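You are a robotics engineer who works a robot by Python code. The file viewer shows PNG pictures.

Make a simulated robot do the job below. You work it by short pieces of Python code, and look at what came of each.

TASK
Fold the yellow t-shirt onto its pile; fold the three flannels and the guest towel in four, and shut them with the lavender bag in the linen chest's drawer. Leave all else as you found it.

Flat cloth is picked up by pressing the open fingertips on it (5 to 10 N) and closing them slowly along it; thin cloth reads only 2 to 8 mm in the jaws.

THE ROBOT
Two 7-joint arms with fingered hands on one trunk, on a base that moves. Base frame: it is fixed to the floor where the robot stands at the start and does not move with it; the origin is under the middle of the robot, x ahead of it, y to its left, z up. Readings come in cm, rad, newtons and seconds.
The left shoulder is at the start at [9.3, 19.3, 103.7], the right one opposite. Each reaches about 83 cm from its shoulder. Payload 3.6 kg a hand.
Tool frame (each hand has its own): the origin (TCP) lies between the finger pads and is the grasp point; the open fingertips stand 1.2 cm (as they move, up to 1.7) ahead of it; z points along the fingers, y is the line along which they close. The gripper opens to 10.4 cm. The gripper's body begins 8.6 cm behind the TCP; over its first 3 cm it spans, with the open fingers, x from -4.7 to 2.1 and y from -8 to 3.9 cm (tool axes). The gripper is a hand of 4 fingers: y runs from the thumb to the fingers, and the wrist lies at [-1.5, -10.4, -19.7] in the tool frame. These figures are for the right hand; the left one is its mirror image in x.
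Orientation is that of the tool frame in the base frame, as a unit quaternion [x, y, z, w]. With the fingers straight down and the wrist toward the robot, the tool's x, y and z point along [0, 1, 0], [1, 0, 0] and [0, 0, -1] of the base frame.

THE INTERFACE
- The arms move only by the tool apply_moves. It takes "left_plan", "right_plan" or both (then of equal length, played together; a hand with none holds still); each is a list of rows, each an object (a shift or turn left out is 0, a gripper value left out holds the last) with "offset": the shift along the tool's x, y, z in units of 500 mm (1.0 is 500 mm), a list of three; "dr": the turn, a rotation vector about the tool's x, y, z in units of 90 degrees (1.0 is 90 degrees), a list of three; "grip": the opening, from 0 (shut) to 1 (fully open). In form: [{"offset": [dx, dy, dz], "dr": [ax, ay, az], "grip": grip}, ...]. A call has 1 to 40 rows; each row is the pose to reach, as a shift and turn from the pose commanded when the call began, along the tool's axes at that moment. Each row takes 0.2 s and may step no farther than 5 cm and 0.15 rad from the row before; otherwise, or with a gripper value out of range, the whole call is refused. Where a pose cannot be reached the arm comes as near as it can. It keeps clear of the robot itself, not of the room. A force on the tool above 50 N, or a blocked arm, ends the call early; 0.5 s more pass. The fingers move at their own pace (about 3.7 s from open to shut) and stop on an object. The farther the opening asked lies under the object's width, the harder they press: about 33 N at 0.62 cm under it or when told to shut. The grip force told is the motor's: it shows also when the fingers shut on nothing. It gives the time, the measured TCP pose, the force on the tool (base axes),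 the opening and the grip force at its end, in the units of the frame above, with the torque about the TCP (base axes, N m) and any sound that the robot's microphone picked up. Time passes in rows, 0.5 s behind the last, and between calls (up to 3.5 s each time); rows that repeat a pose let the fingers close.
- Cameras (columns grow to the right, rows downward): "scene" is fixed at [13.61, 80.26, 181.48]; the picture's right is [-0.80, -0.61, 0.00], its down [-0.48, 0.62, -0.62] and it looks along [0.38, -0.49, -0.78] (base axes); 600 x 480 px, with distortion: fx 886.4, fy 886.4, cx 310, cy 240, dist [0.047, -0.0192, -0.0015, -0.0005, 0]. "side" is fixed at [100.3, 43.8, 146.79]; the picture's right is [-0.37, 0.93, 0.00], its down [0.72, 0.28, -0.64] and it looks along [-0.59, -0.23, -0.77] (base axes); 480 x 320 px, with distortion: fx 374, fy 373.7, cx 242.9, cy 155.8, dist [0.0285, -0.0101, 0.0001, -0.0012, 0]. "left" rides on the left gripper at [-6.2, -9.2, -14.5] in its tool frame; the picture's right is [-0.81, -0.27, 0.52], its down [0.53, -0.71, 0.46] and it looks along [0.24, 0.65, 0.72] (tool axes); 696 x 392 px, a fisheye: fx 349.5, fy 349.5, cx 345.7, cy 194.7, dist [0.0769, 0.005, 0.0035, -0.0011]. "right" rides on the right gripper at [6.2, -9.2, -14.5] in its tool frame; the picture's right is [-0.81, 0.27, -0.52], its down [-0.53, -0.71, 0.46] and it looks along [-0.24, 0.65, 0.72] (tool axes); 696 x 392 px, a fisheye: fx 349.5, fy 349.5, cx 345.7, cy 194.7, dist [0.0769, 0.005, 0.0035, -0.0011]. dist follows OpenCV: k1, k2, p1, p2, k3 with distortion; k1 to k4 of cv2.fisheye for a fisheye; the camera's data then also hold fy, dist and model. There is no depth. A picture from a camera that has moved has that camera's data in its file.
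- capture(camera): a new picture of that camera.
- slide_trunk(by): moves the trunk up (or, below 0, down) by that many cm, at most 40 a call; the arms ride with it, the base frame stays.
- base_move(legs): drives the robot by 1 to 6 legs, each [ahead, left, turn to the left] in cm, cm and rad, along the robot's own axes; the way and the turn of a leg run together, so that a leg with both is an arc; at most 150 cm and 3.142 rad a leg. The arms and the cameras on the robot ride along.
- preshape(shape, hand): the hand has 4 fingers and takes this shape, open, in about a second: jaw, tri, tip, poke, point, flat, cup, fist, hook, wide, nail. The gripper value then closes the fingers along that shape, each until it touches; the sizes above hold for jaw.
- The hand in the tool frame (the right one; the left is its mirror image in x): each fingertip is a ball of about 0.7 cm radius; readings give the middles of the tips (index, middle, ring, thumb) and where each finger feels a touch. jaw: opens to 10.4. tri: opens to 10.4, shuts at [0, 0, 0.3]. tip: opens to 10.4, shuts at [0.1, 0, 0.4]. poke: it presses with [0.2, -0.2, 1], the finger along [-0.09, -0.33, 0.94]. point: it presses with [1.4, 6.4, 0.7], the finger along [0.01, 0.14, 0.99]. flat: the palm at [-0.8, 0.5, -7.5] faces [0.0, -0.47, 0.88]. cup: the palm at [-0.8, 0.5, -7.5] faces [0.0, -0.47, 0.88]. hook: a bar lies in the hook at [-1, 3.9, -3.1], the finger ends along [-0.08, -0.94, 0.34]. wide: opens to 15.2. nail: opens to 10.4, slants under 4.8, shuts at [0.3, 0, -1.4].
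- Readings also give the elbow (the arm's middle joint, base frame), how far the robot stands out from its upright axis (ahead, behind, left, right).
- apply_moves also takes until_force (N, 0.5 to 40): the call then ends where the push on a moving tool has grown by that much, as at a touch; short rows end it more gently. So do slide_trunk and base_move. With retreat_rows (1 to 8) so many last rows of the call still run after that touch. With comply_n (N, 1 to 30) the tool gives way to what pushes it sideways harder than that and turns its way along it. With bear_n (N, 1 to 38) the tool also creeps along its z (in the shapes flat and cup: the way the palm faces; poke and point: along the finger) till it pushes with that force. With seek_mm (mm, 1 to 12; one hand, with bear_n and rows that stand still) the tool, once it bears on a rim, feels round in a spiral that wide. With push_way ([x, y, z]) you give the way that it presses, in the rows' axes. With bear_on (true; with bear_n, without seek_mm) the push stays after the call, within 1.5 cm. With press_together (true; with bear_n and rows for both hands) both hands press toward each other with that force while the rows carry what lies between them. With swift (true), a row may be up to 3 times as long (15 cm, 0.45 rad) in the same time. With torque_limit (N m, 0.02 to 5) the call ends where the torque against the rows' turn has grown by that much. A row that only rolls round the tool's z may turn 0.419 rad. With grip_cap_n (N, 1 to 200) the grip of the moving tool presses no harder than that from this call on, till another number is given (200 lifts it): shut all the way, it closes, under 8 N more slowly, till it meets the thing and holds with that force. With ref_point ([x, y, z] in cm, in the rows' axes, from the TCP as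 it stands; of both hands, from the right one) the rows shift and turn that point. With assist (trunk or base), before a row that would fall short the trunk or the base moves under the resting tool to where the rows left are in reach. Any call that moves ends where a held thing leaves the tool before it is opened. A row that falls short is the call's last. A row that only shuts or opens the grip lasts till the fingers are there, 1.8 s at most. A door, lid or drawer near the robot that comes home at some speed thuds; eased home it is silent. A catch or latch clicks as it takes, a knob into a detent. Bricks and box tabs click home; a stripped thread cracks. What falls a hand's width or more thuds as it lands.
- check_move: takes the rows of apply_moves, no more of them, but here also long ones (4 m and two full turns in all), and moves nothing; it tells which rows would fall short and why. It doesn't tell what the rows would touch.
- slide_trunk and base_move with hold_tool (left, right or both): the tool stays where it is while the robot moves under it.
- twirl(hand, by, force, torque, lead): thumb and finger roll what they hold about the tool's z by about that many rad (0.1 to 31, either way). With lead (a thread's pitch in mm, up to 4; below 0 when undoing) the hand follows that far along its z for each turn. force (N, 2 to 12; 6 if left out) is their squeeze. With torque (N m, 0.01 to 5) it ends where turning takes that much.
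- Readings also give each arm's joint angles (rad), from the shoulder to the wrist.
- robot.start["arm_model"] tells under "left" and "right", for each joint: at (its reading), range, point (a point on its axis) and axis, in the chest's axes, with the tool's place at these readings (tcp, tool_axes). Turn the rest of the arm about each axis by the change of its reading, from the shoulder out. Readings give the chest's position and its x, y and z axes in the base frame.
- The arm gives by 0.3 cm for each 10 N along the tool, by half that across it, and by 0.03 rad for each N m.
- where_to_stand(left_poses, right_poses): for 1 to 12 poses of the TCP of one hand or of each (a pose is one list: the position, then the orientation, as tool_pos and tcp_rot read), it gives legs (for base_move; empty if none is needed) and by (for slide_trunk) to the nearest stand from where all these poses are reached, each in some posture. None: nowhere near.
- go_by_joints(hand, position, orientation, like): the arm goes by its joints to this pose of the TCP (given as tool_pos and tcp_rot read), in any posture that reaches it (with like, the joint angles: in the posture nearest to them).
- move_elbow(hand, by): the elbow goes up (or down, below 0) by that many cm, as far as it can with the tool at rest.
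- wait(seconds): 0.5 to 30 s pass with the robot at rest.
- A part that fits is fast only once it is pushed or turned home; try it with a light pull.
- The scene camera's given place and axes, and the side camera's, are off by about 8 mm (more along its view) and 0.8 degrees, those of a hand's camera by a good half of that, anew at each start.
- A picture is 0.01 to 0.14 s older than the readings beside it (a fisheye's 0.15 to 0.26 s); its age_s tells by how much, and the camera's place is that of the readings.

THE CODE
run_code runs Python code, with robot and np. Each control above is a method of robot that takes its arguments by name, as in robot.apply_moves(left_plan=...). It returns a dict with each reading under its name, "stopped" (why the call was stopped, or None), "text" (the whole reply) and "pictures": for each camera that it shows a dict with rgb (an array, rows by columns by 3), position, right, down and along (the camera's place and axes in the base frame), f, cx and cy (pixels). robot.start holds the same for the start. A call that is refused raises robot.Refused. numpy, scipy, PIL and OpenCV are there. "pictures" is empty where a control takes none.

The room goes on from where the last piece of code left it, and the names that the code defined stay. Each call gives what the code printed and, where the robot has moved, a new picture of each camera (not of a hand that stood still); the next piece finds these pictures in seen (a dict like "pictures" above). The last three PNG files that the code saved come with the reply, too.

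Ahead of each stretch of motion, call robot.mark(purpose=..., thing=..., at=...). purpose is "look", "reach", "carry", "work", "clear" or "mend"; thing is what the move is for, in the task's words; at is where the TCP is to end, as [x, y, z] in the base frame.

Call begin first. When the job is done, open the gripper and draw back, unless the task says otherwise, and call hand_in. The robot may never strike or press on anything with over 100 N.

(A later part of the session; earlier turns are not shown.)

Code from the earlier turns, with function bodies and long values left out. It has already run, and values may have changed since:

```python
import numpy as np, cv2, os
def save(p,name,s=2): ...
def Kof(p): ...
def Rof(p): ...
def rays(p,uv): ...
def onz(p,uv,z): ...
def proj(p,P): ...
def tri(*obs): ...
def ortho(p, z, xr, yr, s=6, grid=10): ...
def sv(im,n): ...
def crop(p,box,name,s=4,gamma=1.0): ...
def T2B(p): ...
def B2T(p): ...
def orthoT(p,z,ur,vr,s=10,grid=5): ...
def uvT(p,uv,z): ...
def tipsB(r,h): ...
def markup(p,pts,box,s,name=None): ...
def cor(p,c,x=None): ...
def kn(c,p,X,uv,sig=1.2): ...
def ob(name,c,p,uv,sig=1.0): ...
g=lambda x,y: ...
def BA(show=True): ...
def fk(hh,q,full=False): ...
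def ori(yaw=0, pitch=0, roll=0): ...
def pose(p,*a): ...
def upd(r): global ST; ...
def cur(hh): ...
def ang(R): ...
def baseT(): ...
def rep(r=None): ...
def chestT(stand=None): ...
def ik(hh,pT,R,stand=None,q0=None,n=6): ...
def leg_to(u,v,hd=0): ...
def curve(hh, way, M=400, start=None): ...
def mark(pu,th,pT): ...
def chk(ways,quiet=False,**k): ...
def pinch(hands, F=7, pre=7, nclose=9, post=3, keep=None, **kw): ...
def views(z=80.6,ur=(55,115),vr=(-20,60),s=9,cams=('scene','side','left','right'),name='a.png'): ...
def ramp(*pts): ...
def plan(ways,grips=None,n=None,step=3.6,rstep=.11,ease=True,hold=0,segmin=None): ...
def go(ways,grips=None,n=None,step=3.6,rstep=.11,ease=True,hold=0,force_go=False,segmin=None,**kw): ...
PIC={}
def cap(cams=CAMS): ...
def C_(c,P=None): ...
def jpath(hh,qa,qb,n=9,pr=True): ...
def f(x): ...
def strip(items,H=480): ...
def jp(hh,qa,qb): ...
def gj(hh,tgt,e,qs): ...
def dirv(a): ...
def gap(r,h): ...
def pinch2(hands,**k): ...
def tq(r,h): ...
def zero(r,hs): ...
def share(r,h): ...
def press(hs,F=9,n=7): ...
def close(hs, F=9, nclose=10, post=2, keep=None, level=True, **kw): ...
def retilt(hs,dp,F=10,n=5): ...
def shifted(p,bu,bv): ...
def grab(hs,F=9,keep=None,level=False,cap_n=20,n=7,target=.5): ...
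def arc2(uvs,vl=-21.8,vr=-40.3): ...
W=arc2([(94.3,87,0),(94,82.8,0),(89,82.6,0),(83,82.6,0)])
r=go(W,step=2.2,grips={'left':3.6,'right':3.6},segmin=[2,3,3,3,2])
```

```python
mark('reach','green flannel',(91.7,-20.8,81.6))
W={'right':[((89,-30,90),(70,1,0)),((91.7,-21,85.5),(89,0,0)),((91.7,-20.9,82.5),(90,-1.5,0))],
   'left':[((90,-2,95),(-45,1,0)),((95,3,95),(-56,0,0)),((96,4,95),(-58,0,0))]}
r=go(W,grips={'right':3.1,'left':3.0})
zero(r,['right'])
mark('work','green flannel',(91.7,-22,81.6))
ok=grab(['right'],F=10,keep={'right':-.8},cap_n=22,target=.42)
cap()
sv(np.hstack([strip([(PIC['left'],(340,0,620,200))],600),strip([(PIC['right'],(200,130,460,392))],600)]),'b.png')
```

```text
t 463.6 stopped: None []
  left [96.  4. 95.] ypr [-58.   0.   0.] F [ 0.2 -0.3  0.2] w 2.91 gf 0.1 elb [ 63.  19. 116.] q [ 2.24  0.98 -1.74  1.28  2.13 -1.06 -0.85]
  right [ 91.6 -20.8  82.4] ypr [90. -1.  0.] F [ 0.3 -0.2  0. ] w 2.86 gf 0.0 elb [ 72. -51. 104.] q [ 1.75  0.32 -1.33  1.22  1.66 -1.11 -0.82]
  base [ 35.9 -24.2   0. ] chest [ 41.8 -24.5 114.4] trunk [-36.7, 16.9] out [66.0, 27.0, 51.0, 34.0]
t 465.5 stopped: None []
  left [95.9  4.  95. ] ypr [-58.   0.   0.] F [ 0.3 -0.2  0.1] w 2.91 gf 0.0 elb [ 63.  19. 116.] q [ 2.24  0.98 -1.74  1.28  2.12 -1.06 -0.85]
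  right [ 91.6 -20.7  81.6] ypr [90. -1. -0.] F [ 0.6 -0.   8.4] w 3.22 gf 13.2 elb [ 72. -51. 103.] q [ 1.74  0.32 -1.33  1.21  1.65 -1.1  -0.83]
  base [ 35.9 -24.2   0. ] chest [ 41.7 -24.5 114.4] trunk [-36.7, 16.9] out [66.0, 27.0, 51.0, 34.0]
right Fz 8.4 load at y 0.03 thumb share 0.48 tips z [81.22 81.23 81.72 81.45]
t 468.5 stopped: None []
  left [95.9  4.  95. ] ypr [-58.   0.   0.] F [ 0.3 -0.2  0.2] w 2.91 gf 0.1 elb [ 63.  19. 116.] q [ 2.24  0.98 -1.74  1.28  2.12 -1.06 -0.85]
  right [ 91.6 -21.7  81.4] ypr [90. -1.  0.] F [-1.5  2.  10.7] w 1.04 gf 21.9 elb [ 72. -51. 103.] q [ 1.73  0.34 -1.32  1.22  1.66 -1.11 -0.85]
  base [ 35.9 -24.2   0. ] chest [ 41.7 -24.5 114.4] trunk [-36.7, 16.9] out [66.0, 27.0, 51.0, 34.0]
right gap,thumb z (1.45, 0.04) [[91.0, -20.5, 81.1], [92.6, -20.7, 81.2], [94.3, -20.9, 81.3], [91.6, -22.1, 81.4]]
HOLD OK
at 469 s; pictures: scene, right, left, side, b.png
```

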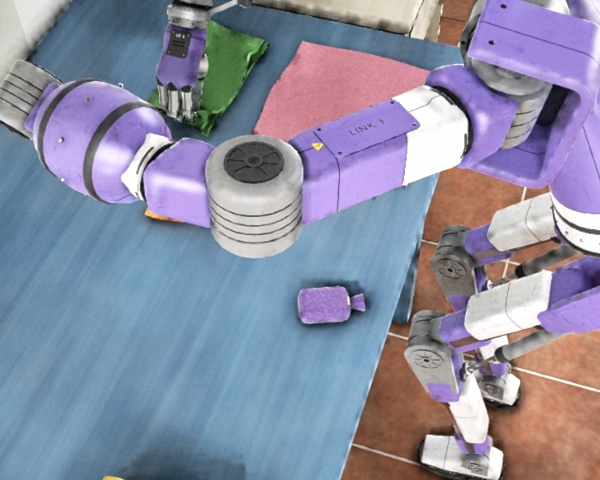

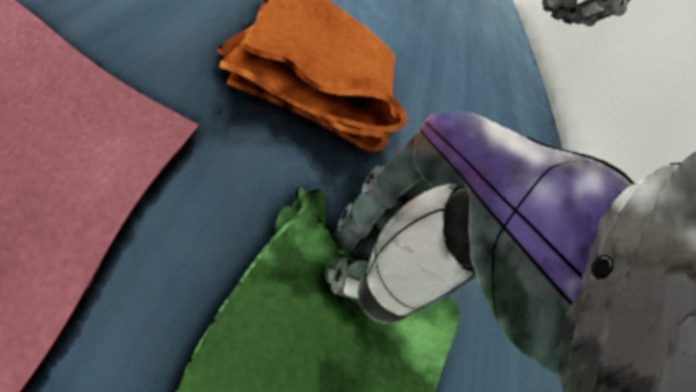

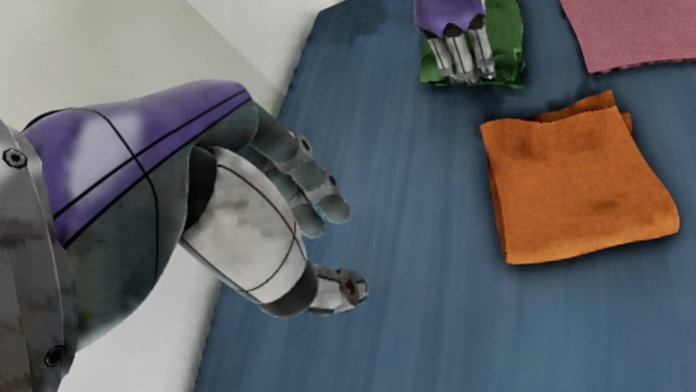

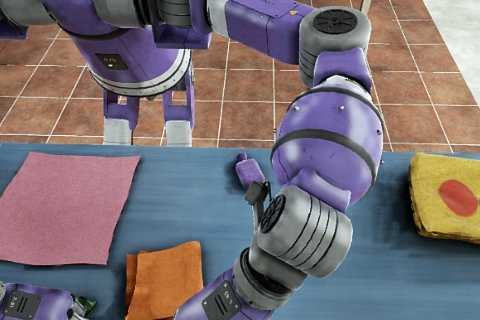

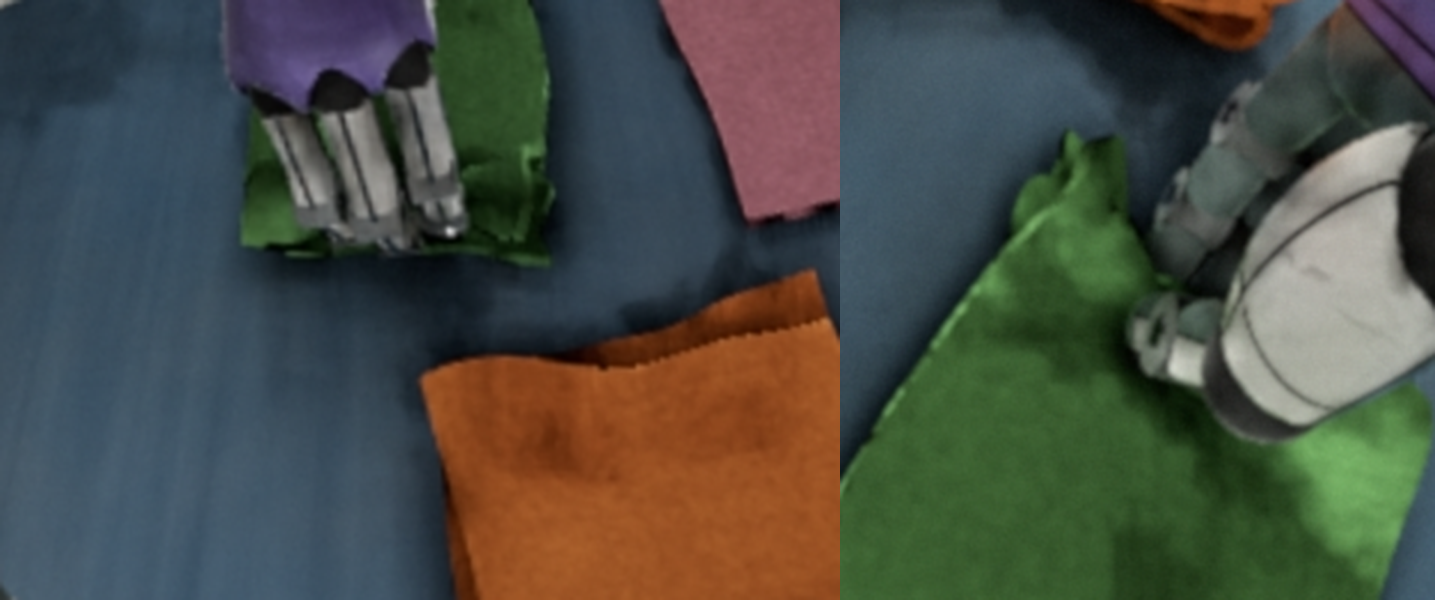

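```python
mark('work','green flannel',(91.7,-25,86.5))
W={'right':[((91.6,-22.3,84),(90,3,0)),((91.6,-25,86.6),(90,11,0))],'left':[((96,1,94.5),(-58,0,0)),((96,-2,94),(-58,0,0))]}
r=go(W,step=1.5)
print(gap(r,'right'))
cap()
sv(np.hstack([strip([(PIC['left'],(360,0,600,170))],600),strip([(PIC['right'],(150,130,460,392))],600)]),'b.png')
views(80.6,(78,106),(-48,-14),18,cams=('scene','left'))
```

```text
t 470.5 stopped: None []
  left [96.1 -2.  93.9] ypr [-58.  -1.  -0.] F [ 0.1 -0.1  0.3] w 2.91 gf 0.1 elb [ 65.  18. 116.] q [ 2.25  0.9  -1.78  1.38  2.07 -0.97 -0.7 ]
  right [ 91.6 -25.2  86.5] ypr [89. 10.  0.] F [ 0.4 -0.1  0. ] w 0.96 gf 22.1 elb [ 70. -56. 102.] q [ 1.68  0.51 -1.16  1.34  1.81 -1.12 -0.95]
  base [ 35.9 -24.2   0. ] chest [ 41.8 -24.5 114.4] trunk [-36.7, 16.9] out [66.0, 27.0, 49.0, 40.0]
(1.45, 0.04)
at 471 s; pictures: scene, right, left, side, b.png, a.png
```

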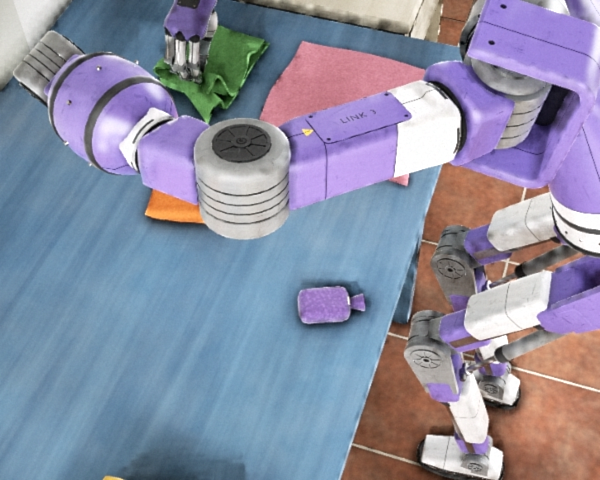

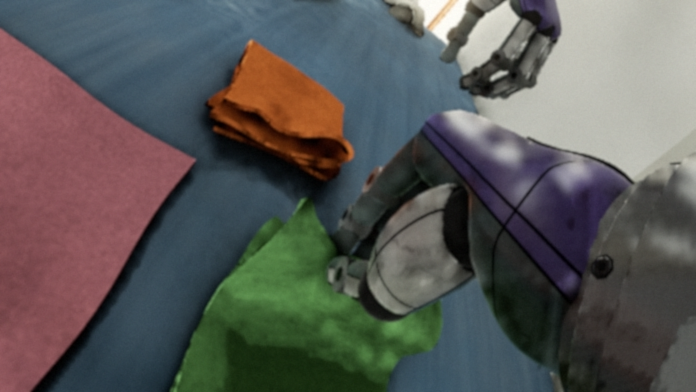

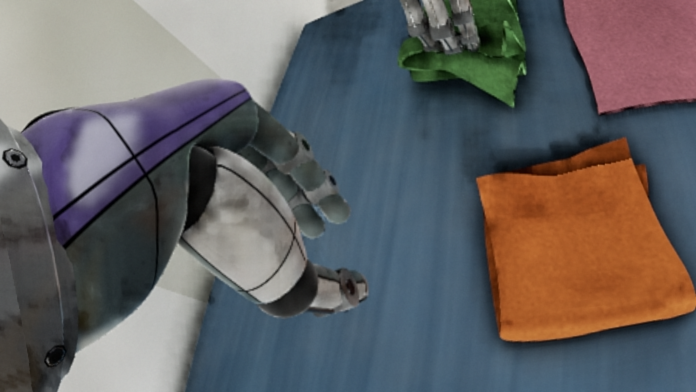

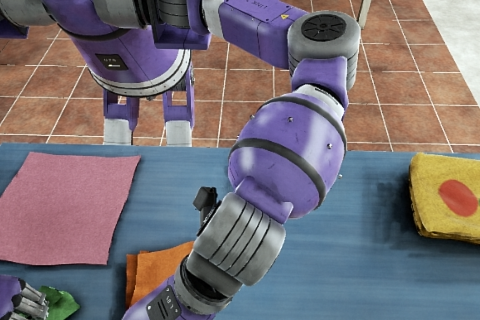

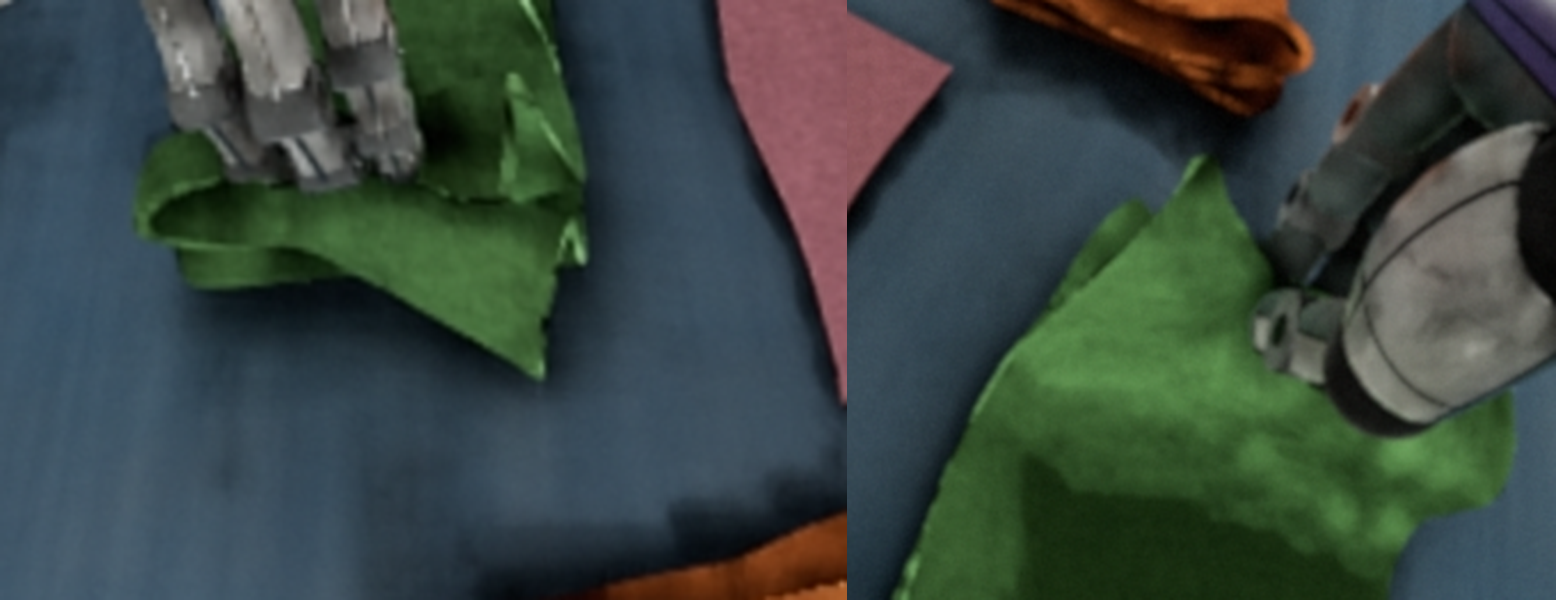

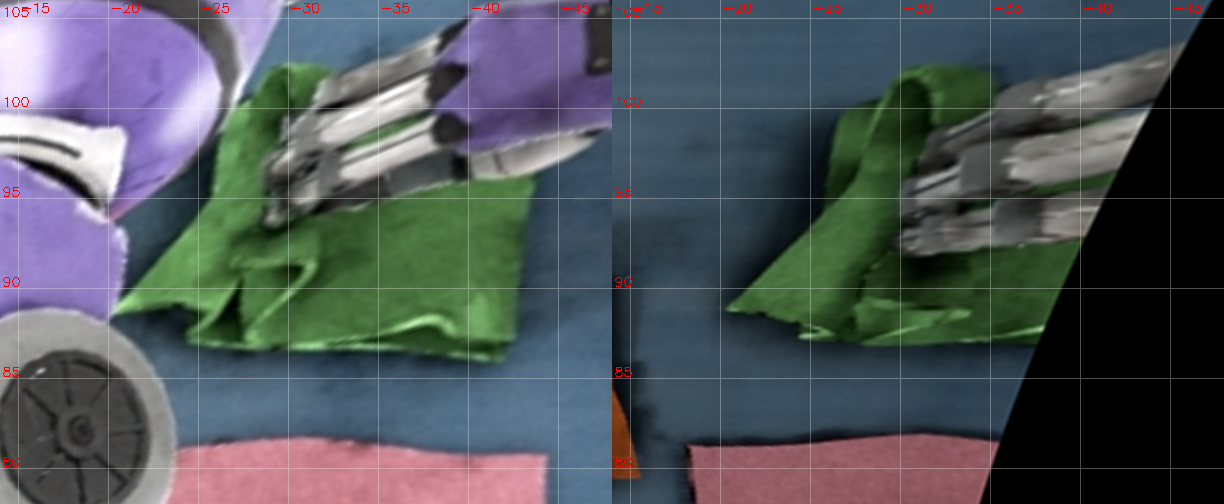

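```python
mark('mend','green flannel',(91.2,-21.5,86))
W={'right':[((91.5,-22,84.6),(90,3,0)),((91.4,-20.6,82.8),(90,0,0)),((91.4,-19.6,83.0),(90,0,0)),((91,-21.5,86.5),(90,0,0))]}
r=go(W,step=1.6,grips={'right':ramp((0,0),(2,0),(2.1,2.5),(3,4),(4,5.2))},segmin=[2,2,7,3])
cap()
sv(np.hstack([strip([(PIC['left'],(360,0,600,200))],600),strip([(PIC['right'],(150,130,460,392))],600)]),'b.png')
views(80.6,(78,106),(-48,-12),16,cams=('scene','left','right'))
```

```text
t 474.8 stopped: None []
  left [96.1 -2.  93.9] ypr [-58.  -1.  -0.] F [ 0.2 -0.2  0.2] w 2.91 gf 0.2 elb [ 65.  18. 116.] q [ 2.25  0.9  -1.78  1.38  2.07 -0.97 -0.7 ]
  right [ 91.  -21.5  86.5] ypr [90.  0. -0.] F [ 0.1 -0.   0.1] w 5.12 gf 0.0 elb [ 72. -53. 105.] q [ 1.78  0.38 -1.28  1.33  1.67 -1.16 -0.75]
  base [ 35.9 -24.2   0. ] chest [ 41.8 -24.5 114.4] trunk [-36.7, 16.9] out [66.0, 27.0, 49.0, 36.0]
at 475 s; pictures: scene, right, side, b.png, a.png
```

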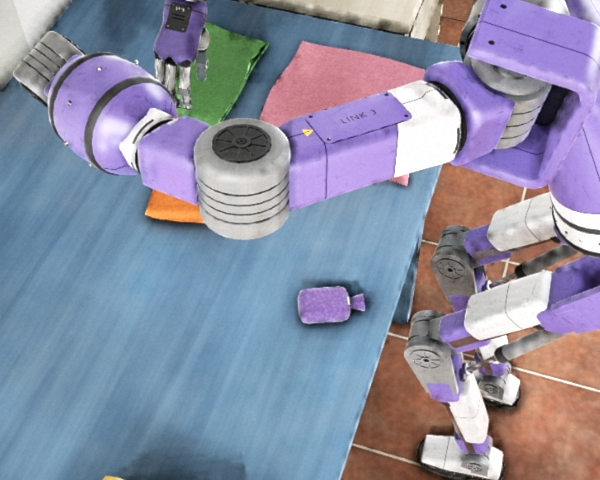

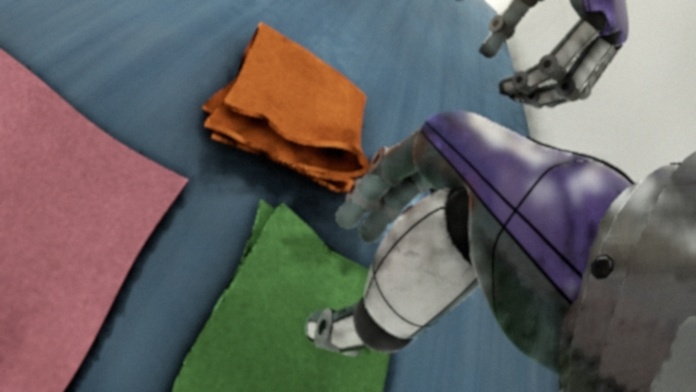

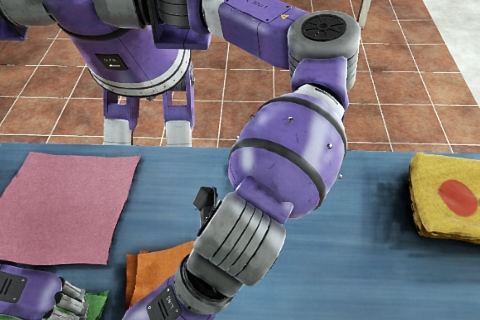

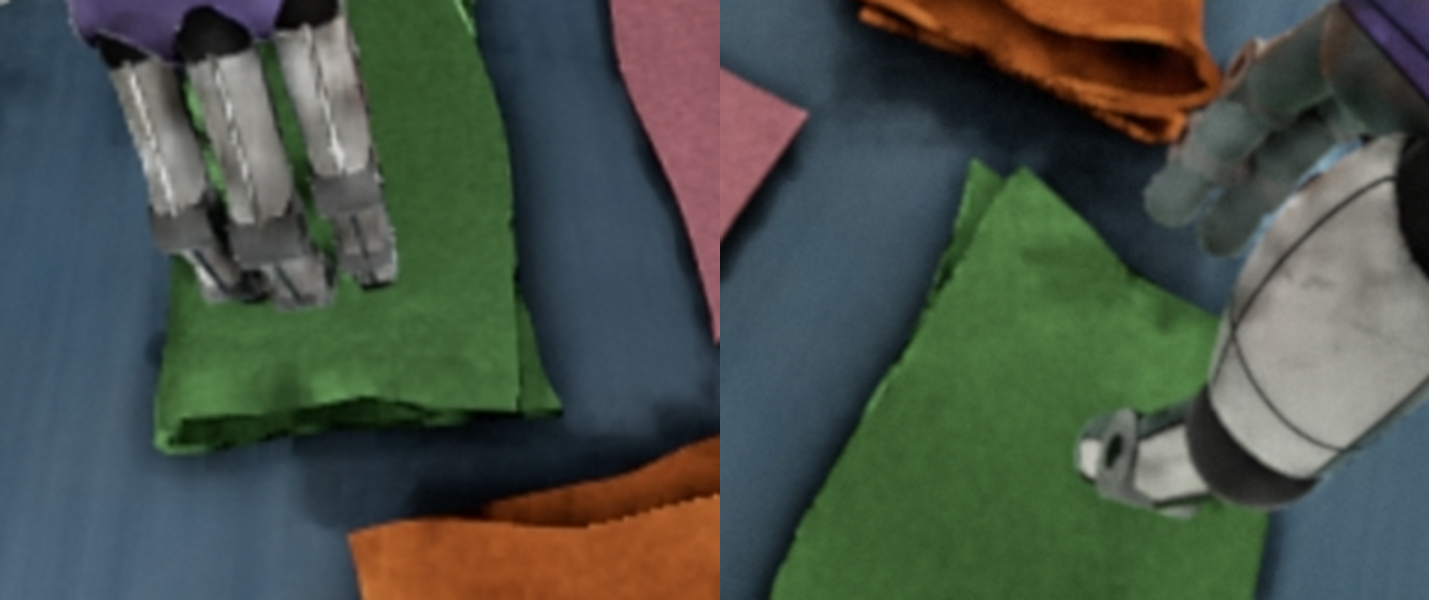

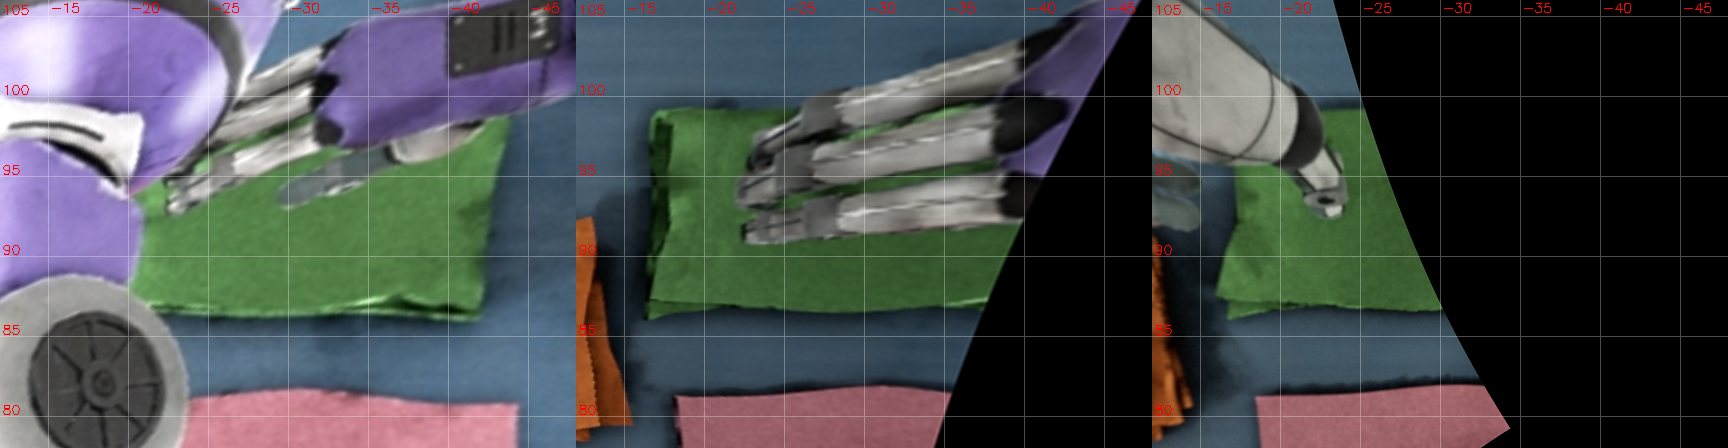

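```python
mark('mend','green flannel',(90.6,-22.5,81.6))
r=go({'right':[((90.6,-20.5,82.5),(90,0,0))]},grips={'right':4.9})
zero(r,['right'])
r,s=press(['right'],10,7)
if not .25<s[0]<.7: r,s=retilt(['right'],[float(np.clip(-(s[0]-.45)*4,-3,3))],10,4)
ok=close(['right'],F=10,nclose=13,keep={'right':-1.0},level=False,grip_cap_n=25)
if ok:
    p=B2T(cur('right')[0])
    r=go({'right':[((p[0],p[1]-.4,83.6),(90,3,0)),((p[0],p[1]-2.2,85.6),(90,10,0))]},step=1.5)
    print(gap(r,'right'))
cap()
sv(np.hstack([strip([(PIC['left'],(360,0,600,170))],600),strip([(PIC['right'],(150,130,460,392))],600)]),'b.png')
views(80.6,(78,106),(-48,-14),18,cams=('scene','left'))
```

```text
t 476.0 stopped: None []
  left [96.1 -2.  93.9] ypr [-58.  -1.  -0.] F [ 0.1 -0.1  0.4] w 2.91 gf 0.1 elb [ 65.  18. 116.] q [ 2.25  0.9  -1.78  1.38  2.07 -0.97 -0.7 ]
  right [ 90.6 -20.5  82.4] ypr [90. -0. -0.] F [ 0.5 -0.3  0. ] w 4.94 gf 0.0 elb [ 72. -52. 103.] q [ 1.72  0.35 -1.3   1.29  1.62 -1.1  -0.78]
  base [ 35.9 -24.2   0. ] chest [ 41.8 -24.5 114.4] trunk [-36.7, 16.9] out [66.0, 27.0, 49.0, 35.0]
t 477.9 stopped: None []
  left [96. -2. 94.] ypr [-58.  -1.  -0.] F [ 0.2 -0.2  0.2] w 2.91 gf 0.0 elb [ 65.  18. 116.] q [ 2.25  0.91 -1.78  1.38  2.07 -0.97 -0.7 ]
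  right [ 90.6 -20.4  81.7] ypr [90.  0. -0.] F [-0.2 -1.7 11.6] w 4.71 gf 0.0 elb [ 72. -52. 102.] q [ 1.7   0.34 -1.3   1.28  1.61 -1.09 -0.8 ]
  base [ 35.9 -24.2   0. ] chest [ 41.7 -24.5 114.4] trunk [-36.7, 16.9] out [66.0, 27.0, 49.0, 34.0]
right Fz 11.6 load at y -0.23 thumb share 0.53 tips z [81.4  81.24 81.83 81.35]
t 481.4 stopped: None []
  left [96. -2. 94.] ypr [-58.  -0.  -0.] F [ 0.3 -0.3  0.1] w 2.91 gf 0.0 elb [ 65.  18. 116.] q [ 2.25  0.91 -1.78  1.38  2.07 -0.97 -0.7 ]
  right [ 90.5 -22.3  81.6] ypr [90.  1. -0.] F [-0.3  2.9 11. ] w 1.25 gf 25.2 elb [ 71. -53. 102.] q [ 1.69  0.39 -1.28  1.31  1.63 -1.1  -0.83]
  base [ 35.9 -24.2   0. ] chest [ 41.7 -24.5 114.4] trunk [-36.7, 16.9] out [66.0, 27.0, 49.0, 36.0]
right gap,thumb z (1.93, 0.03) [[90.0, -20.8, 81.2], [91.7, -20.9, 81.3], [93.3, -21.3, 81.5], [90.4, -22.8, 81.6]]
HOLD OK
t 483.1 stopped: None []
  left [96.1 -2.  94. ] ypr [-58.  -1.  -0.] F [ 0.3 -0.2  0. ] w 2.91 gf 0.1 elb [ 65.  18. 116.] q [ 2.25  0.91 -1.78  1.38  2.07 -0.97 -0.7 ]
  right [ 90.6 -24.8  85.5] ypr [90.  9.  0.] F [ 0.1 -0.1 -0.1] w 1.04 gf 25.2 elb [ 70. -57. 102.] q [ 1.65  0.51 -1.15  1.39  1.76 -1.12 -0.91]
  base [ 35.9 -24.2   0. ] chest [ 41.8 -24.5 114.4] trunk [-36.7, 16.9] out [66.0, 27.0, 49.0, 40.0]
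(1.85, -0.01)
at 483 s; pictures: scene, right, side, b.png, a.png
```

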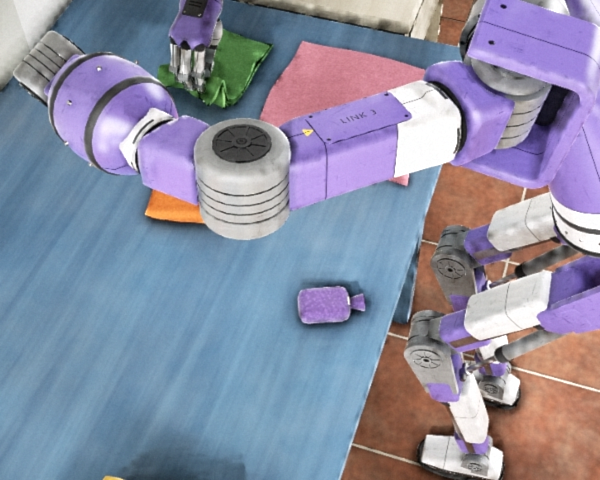

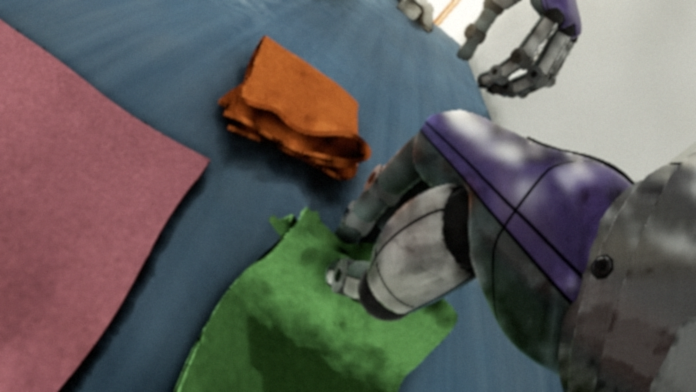

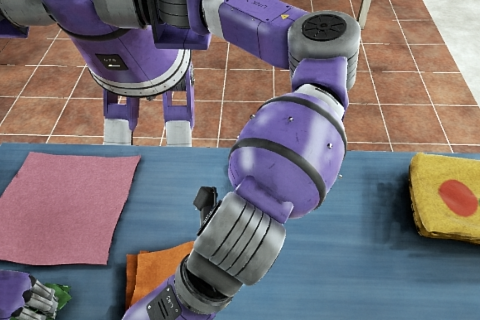

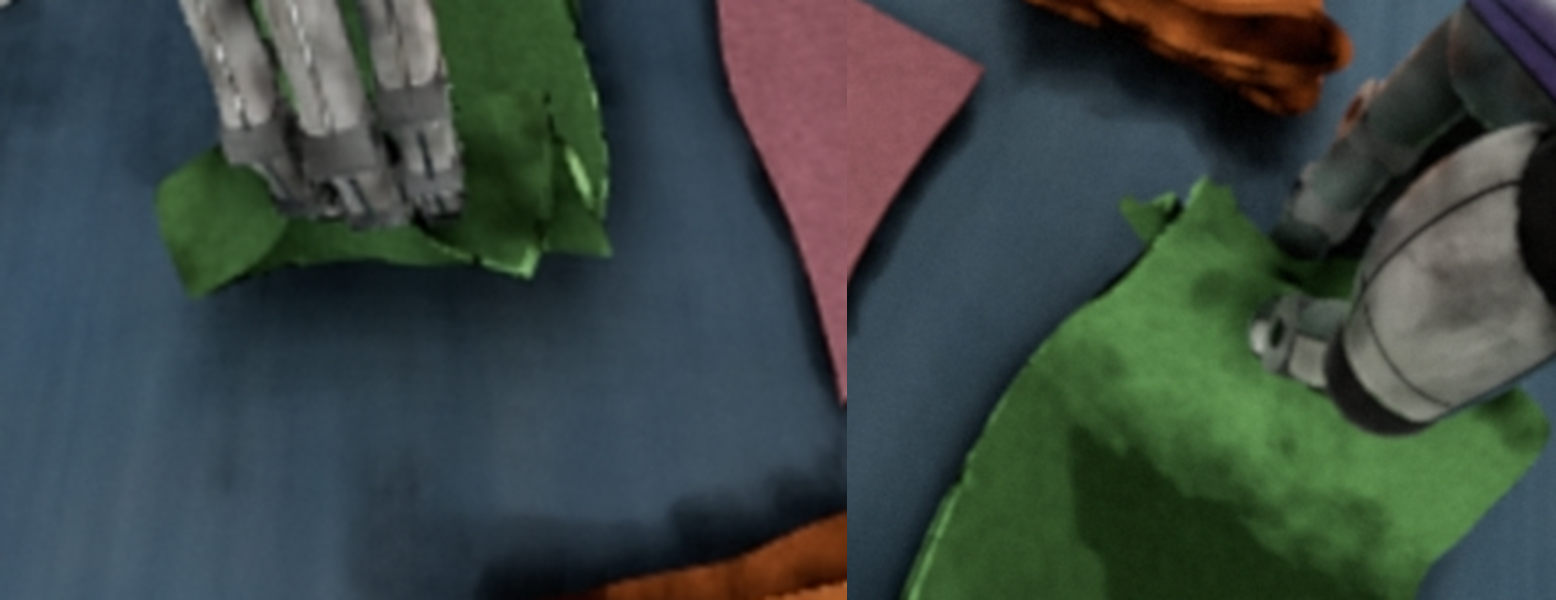

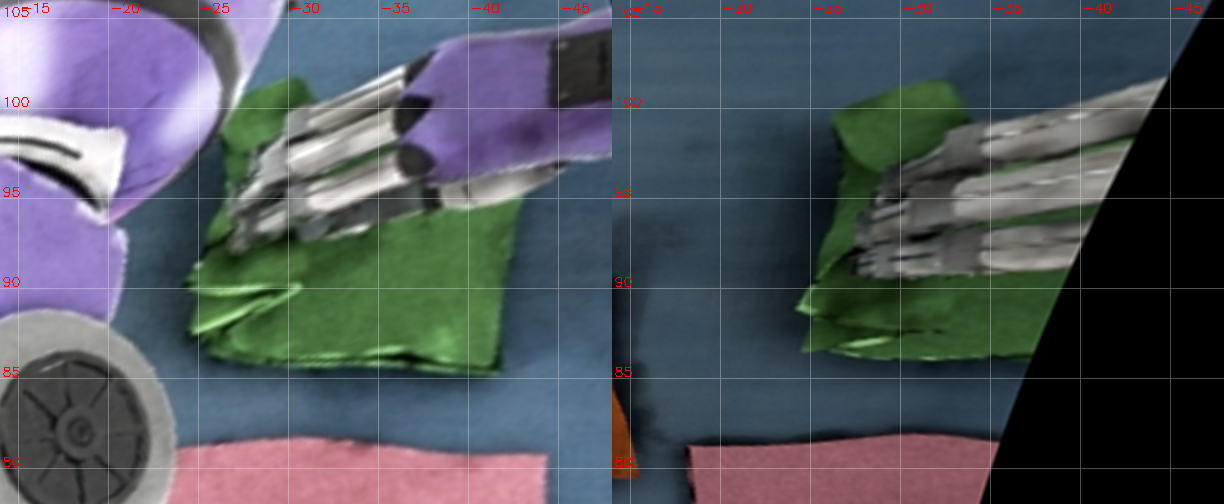

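```python
mark('work','green flannel',(90.1,-35.2,83.4))
W={'right':[((90.4,-29,86.4),(90,18,0)),((90.2,-33,85.3),(90,26,0)),((90.1,-35.2,83.5),(90,29,0))],
   'left':[((96,-6,94),(-58,0,0)),((96,-9,94),(-58,0,0)),((96,-11,94),(-58,0,0))]}
r=go(W,step=1.5);print(gap(r,'right'))
cap()
sv(np.hstack([strip([(PIC['left'],(360,0,600,170))],600),strip([(PIC['right'],(150,130,460,392))],600)]),'b.png')
views(80.6,(78,106),(-48,-14),18,cams=('scene','left'))
```

```text
t 485.8 stopped: None []
  left [ 96. -11.  94.] ypr [-58.   0.  -0.] F [ 0.3 -0.2 -0.1] w 2.91 gf 0.0 elb [ 68.  14. 117.] q [ 2.26  0.77 -1.82  1.47  1.97 -0.85 -0.45]
  right [ 90.1 -35.1  83.5] ypr [90. 29.  0.] F [0.4 0.2 1.1] w 0.96 gf 24.8 elb [ 64. -62.  98.] q [ 1.38  0.69 -0.89  1.24  2.15 -1.23 -1.44]
  base [ 35.9 -24.2   0. ] chest [ 41.8 -24.5 114.5] trunk [-36.7, 16.9] out [66.0, 27.0, 46.0, 45.0]
(1.66, 0.02)
at 487 s; pictures: scene, right, left, side, b.png, a.png
```

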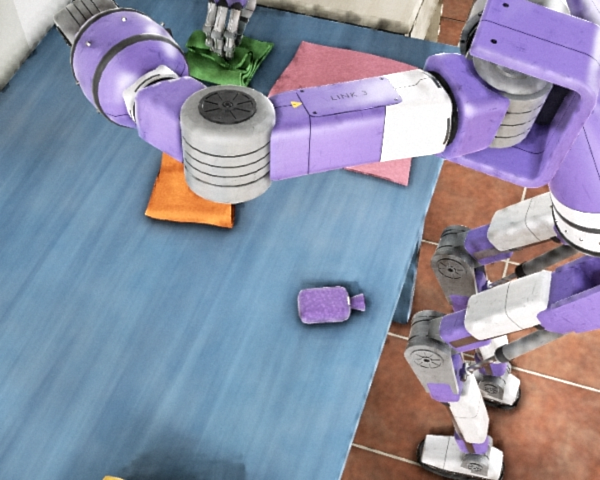

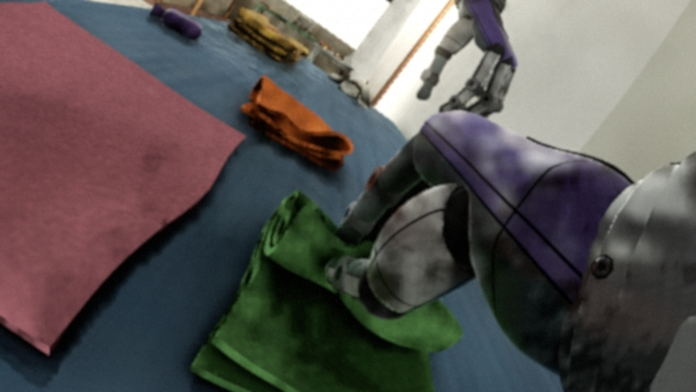

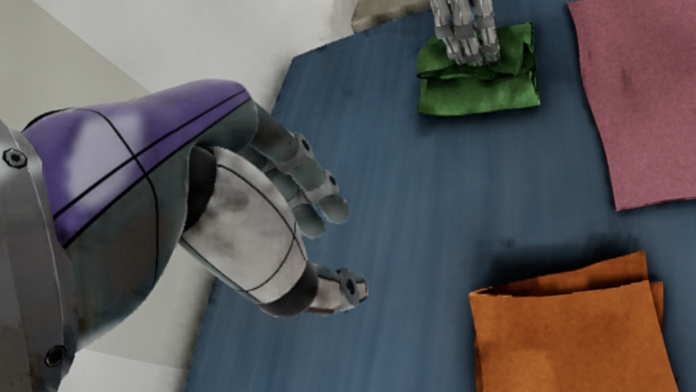

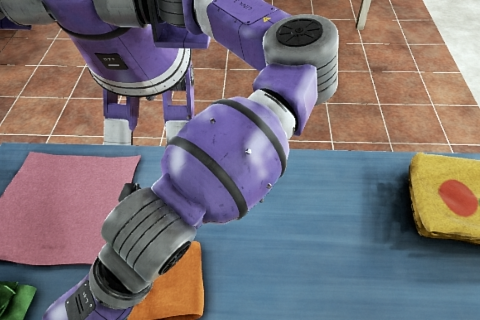

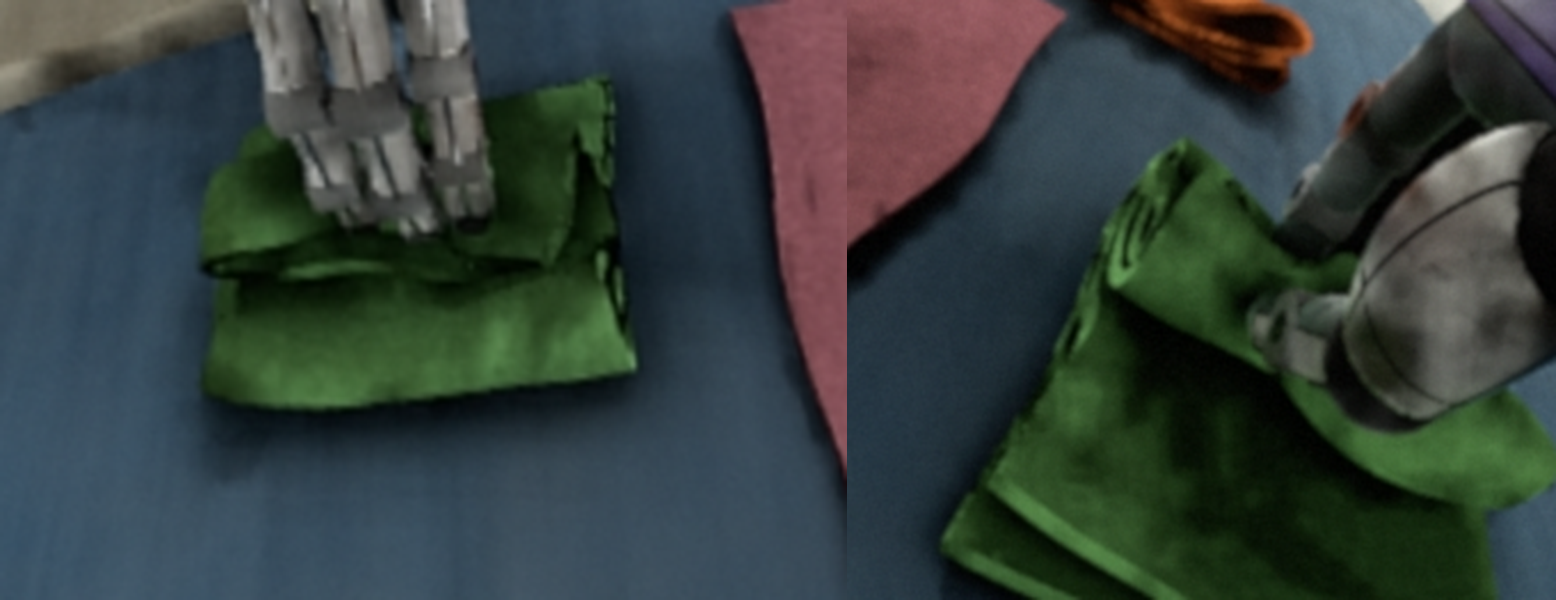

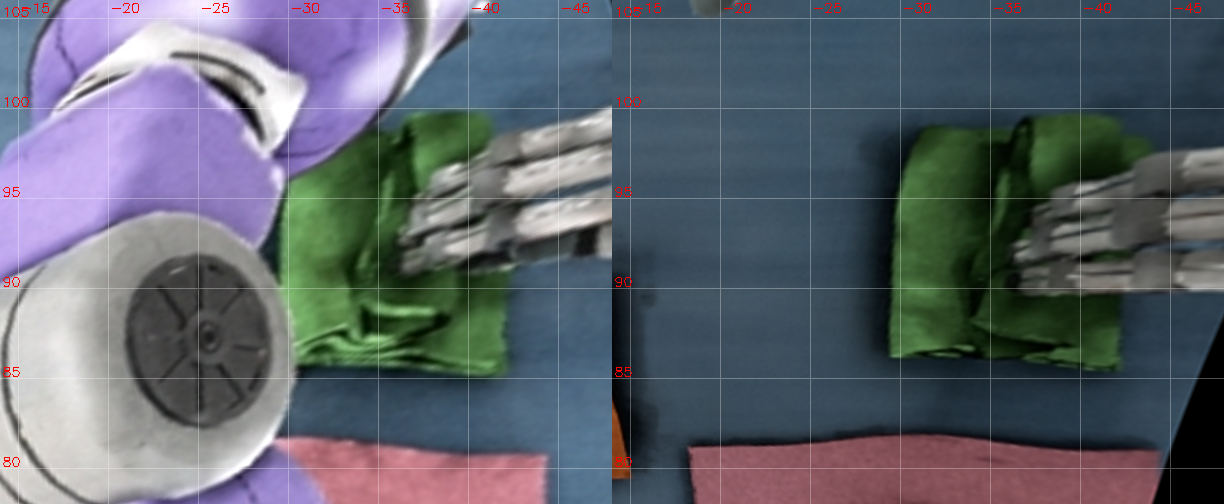

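```python
mark('clear','green flannel',(88,-46,91))
W={'right':[((90.2,-34.7,84.2),(90,24,0)),((90.6,-35.7,83.6),(90,6,0)),((91,-40,83.3),(90,2,0)),((91,-46,83.2),(90,2,0)),((88,-47,91),(75,2,0))]}
r=go(W,step=1.7,grips={'right':3.6},segmin=[8,3,2,2,2])
cap()
sv(np.hstack([strip([(PIC['left'],(360,0,600,170))],600),strip([(PIC['right'],(150,100,460,392))],600)]),'b.png')
views(81,(78,106),(-50,-20),18,cams=('scene','left','right'))
```

```text
t 492.9 stopped: None []
  left [ 96. -11.  94.] ypr [-58.   0.  -0.] F [ 0.3 -0.2  0.1] w 2.91 gf 0.1 elb [ 68.  14. 117.] q [ 2.27  0.77 -1.82  1.47  1.97 -0.86 -0.45]
  right [ 88. -47.  91.] ypr [75.  2. -0.] F [ 0.3 -0.2  0.2] w 3.56 gf 0.0 elb [ 60. -69. 107.] q [ 1.63  1.04 -1.01  1.63  1.84 -1.25 -0.85]
  base [ 35.9 -24.2   0. ] chest [ 41.8 -24.5 114.4] trunk [-36.7, 16.9] out [66.0, 27.0, 46.0, 52.0]
at 493 s; pictures: scene, right, side, b.png, a.png
```

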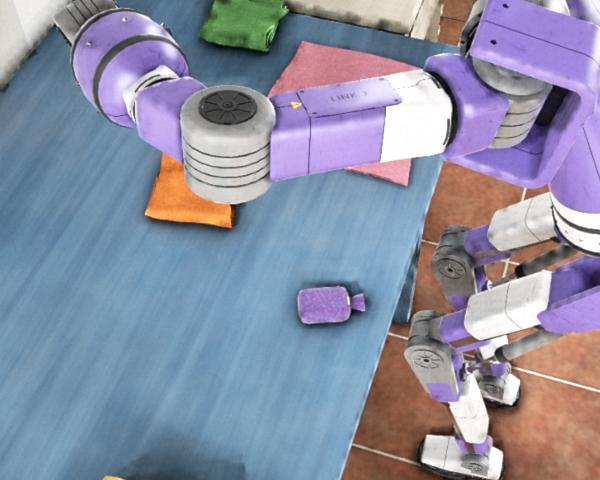

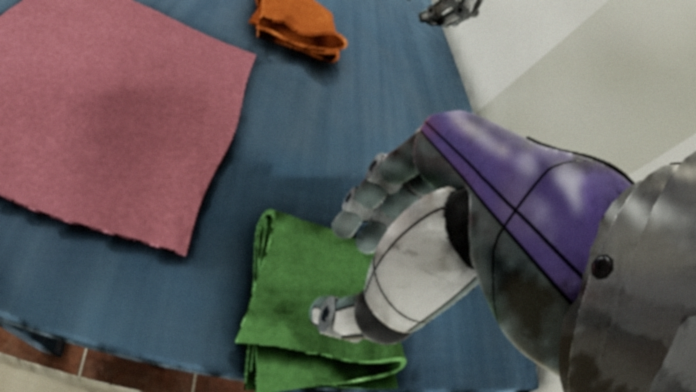

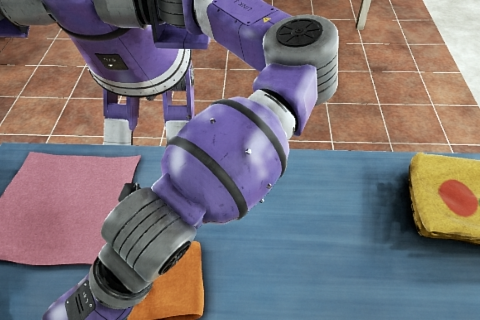

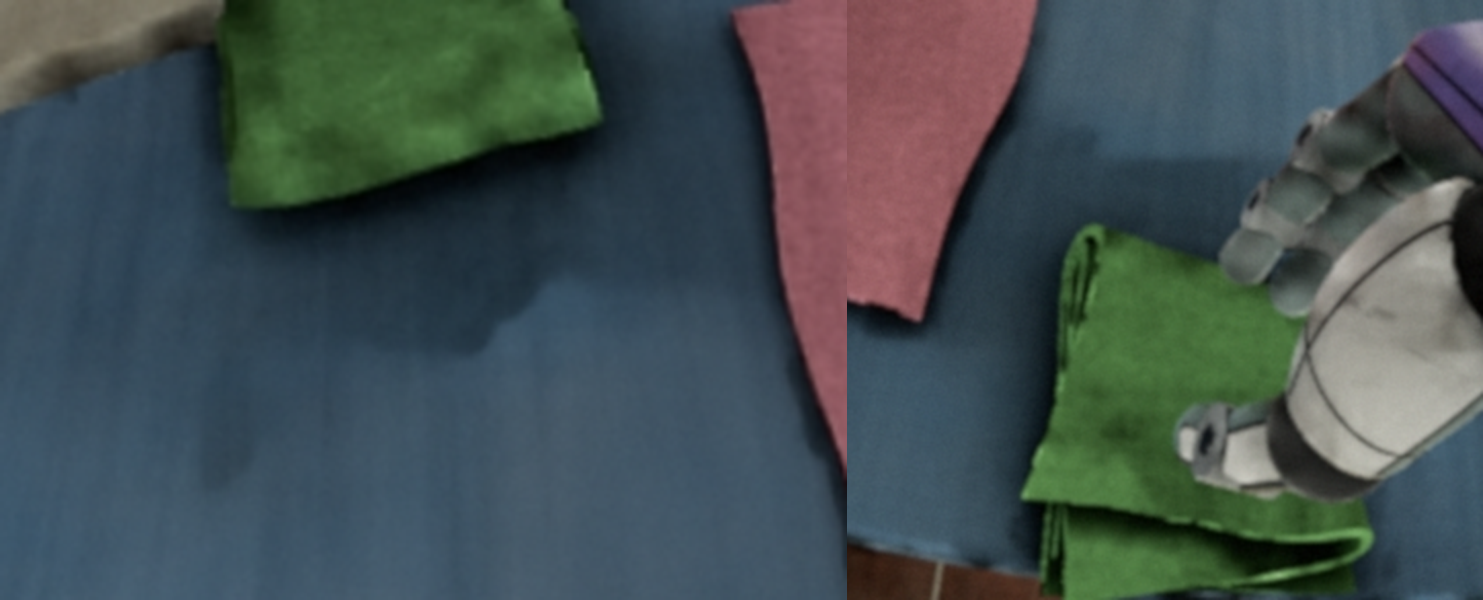

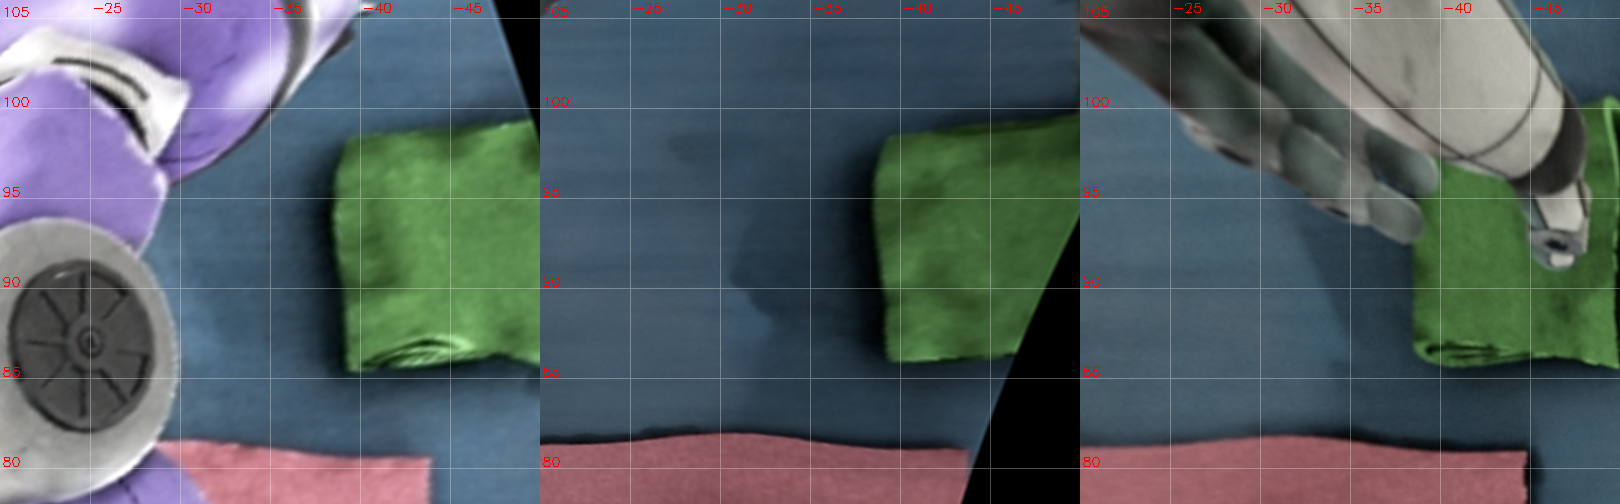

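```python
crop(PIC['right'],(220,195,430,392),'r.png',5,0.7)
views(81.3,(80,104),(-58,-34),24,cams=('scene','left','right'))
crop(PIC['scene'],(180,0,310,70),'b.png',8,0.8)
```

```text
at 493 s; pictures: r.png, a.png, b.png
```

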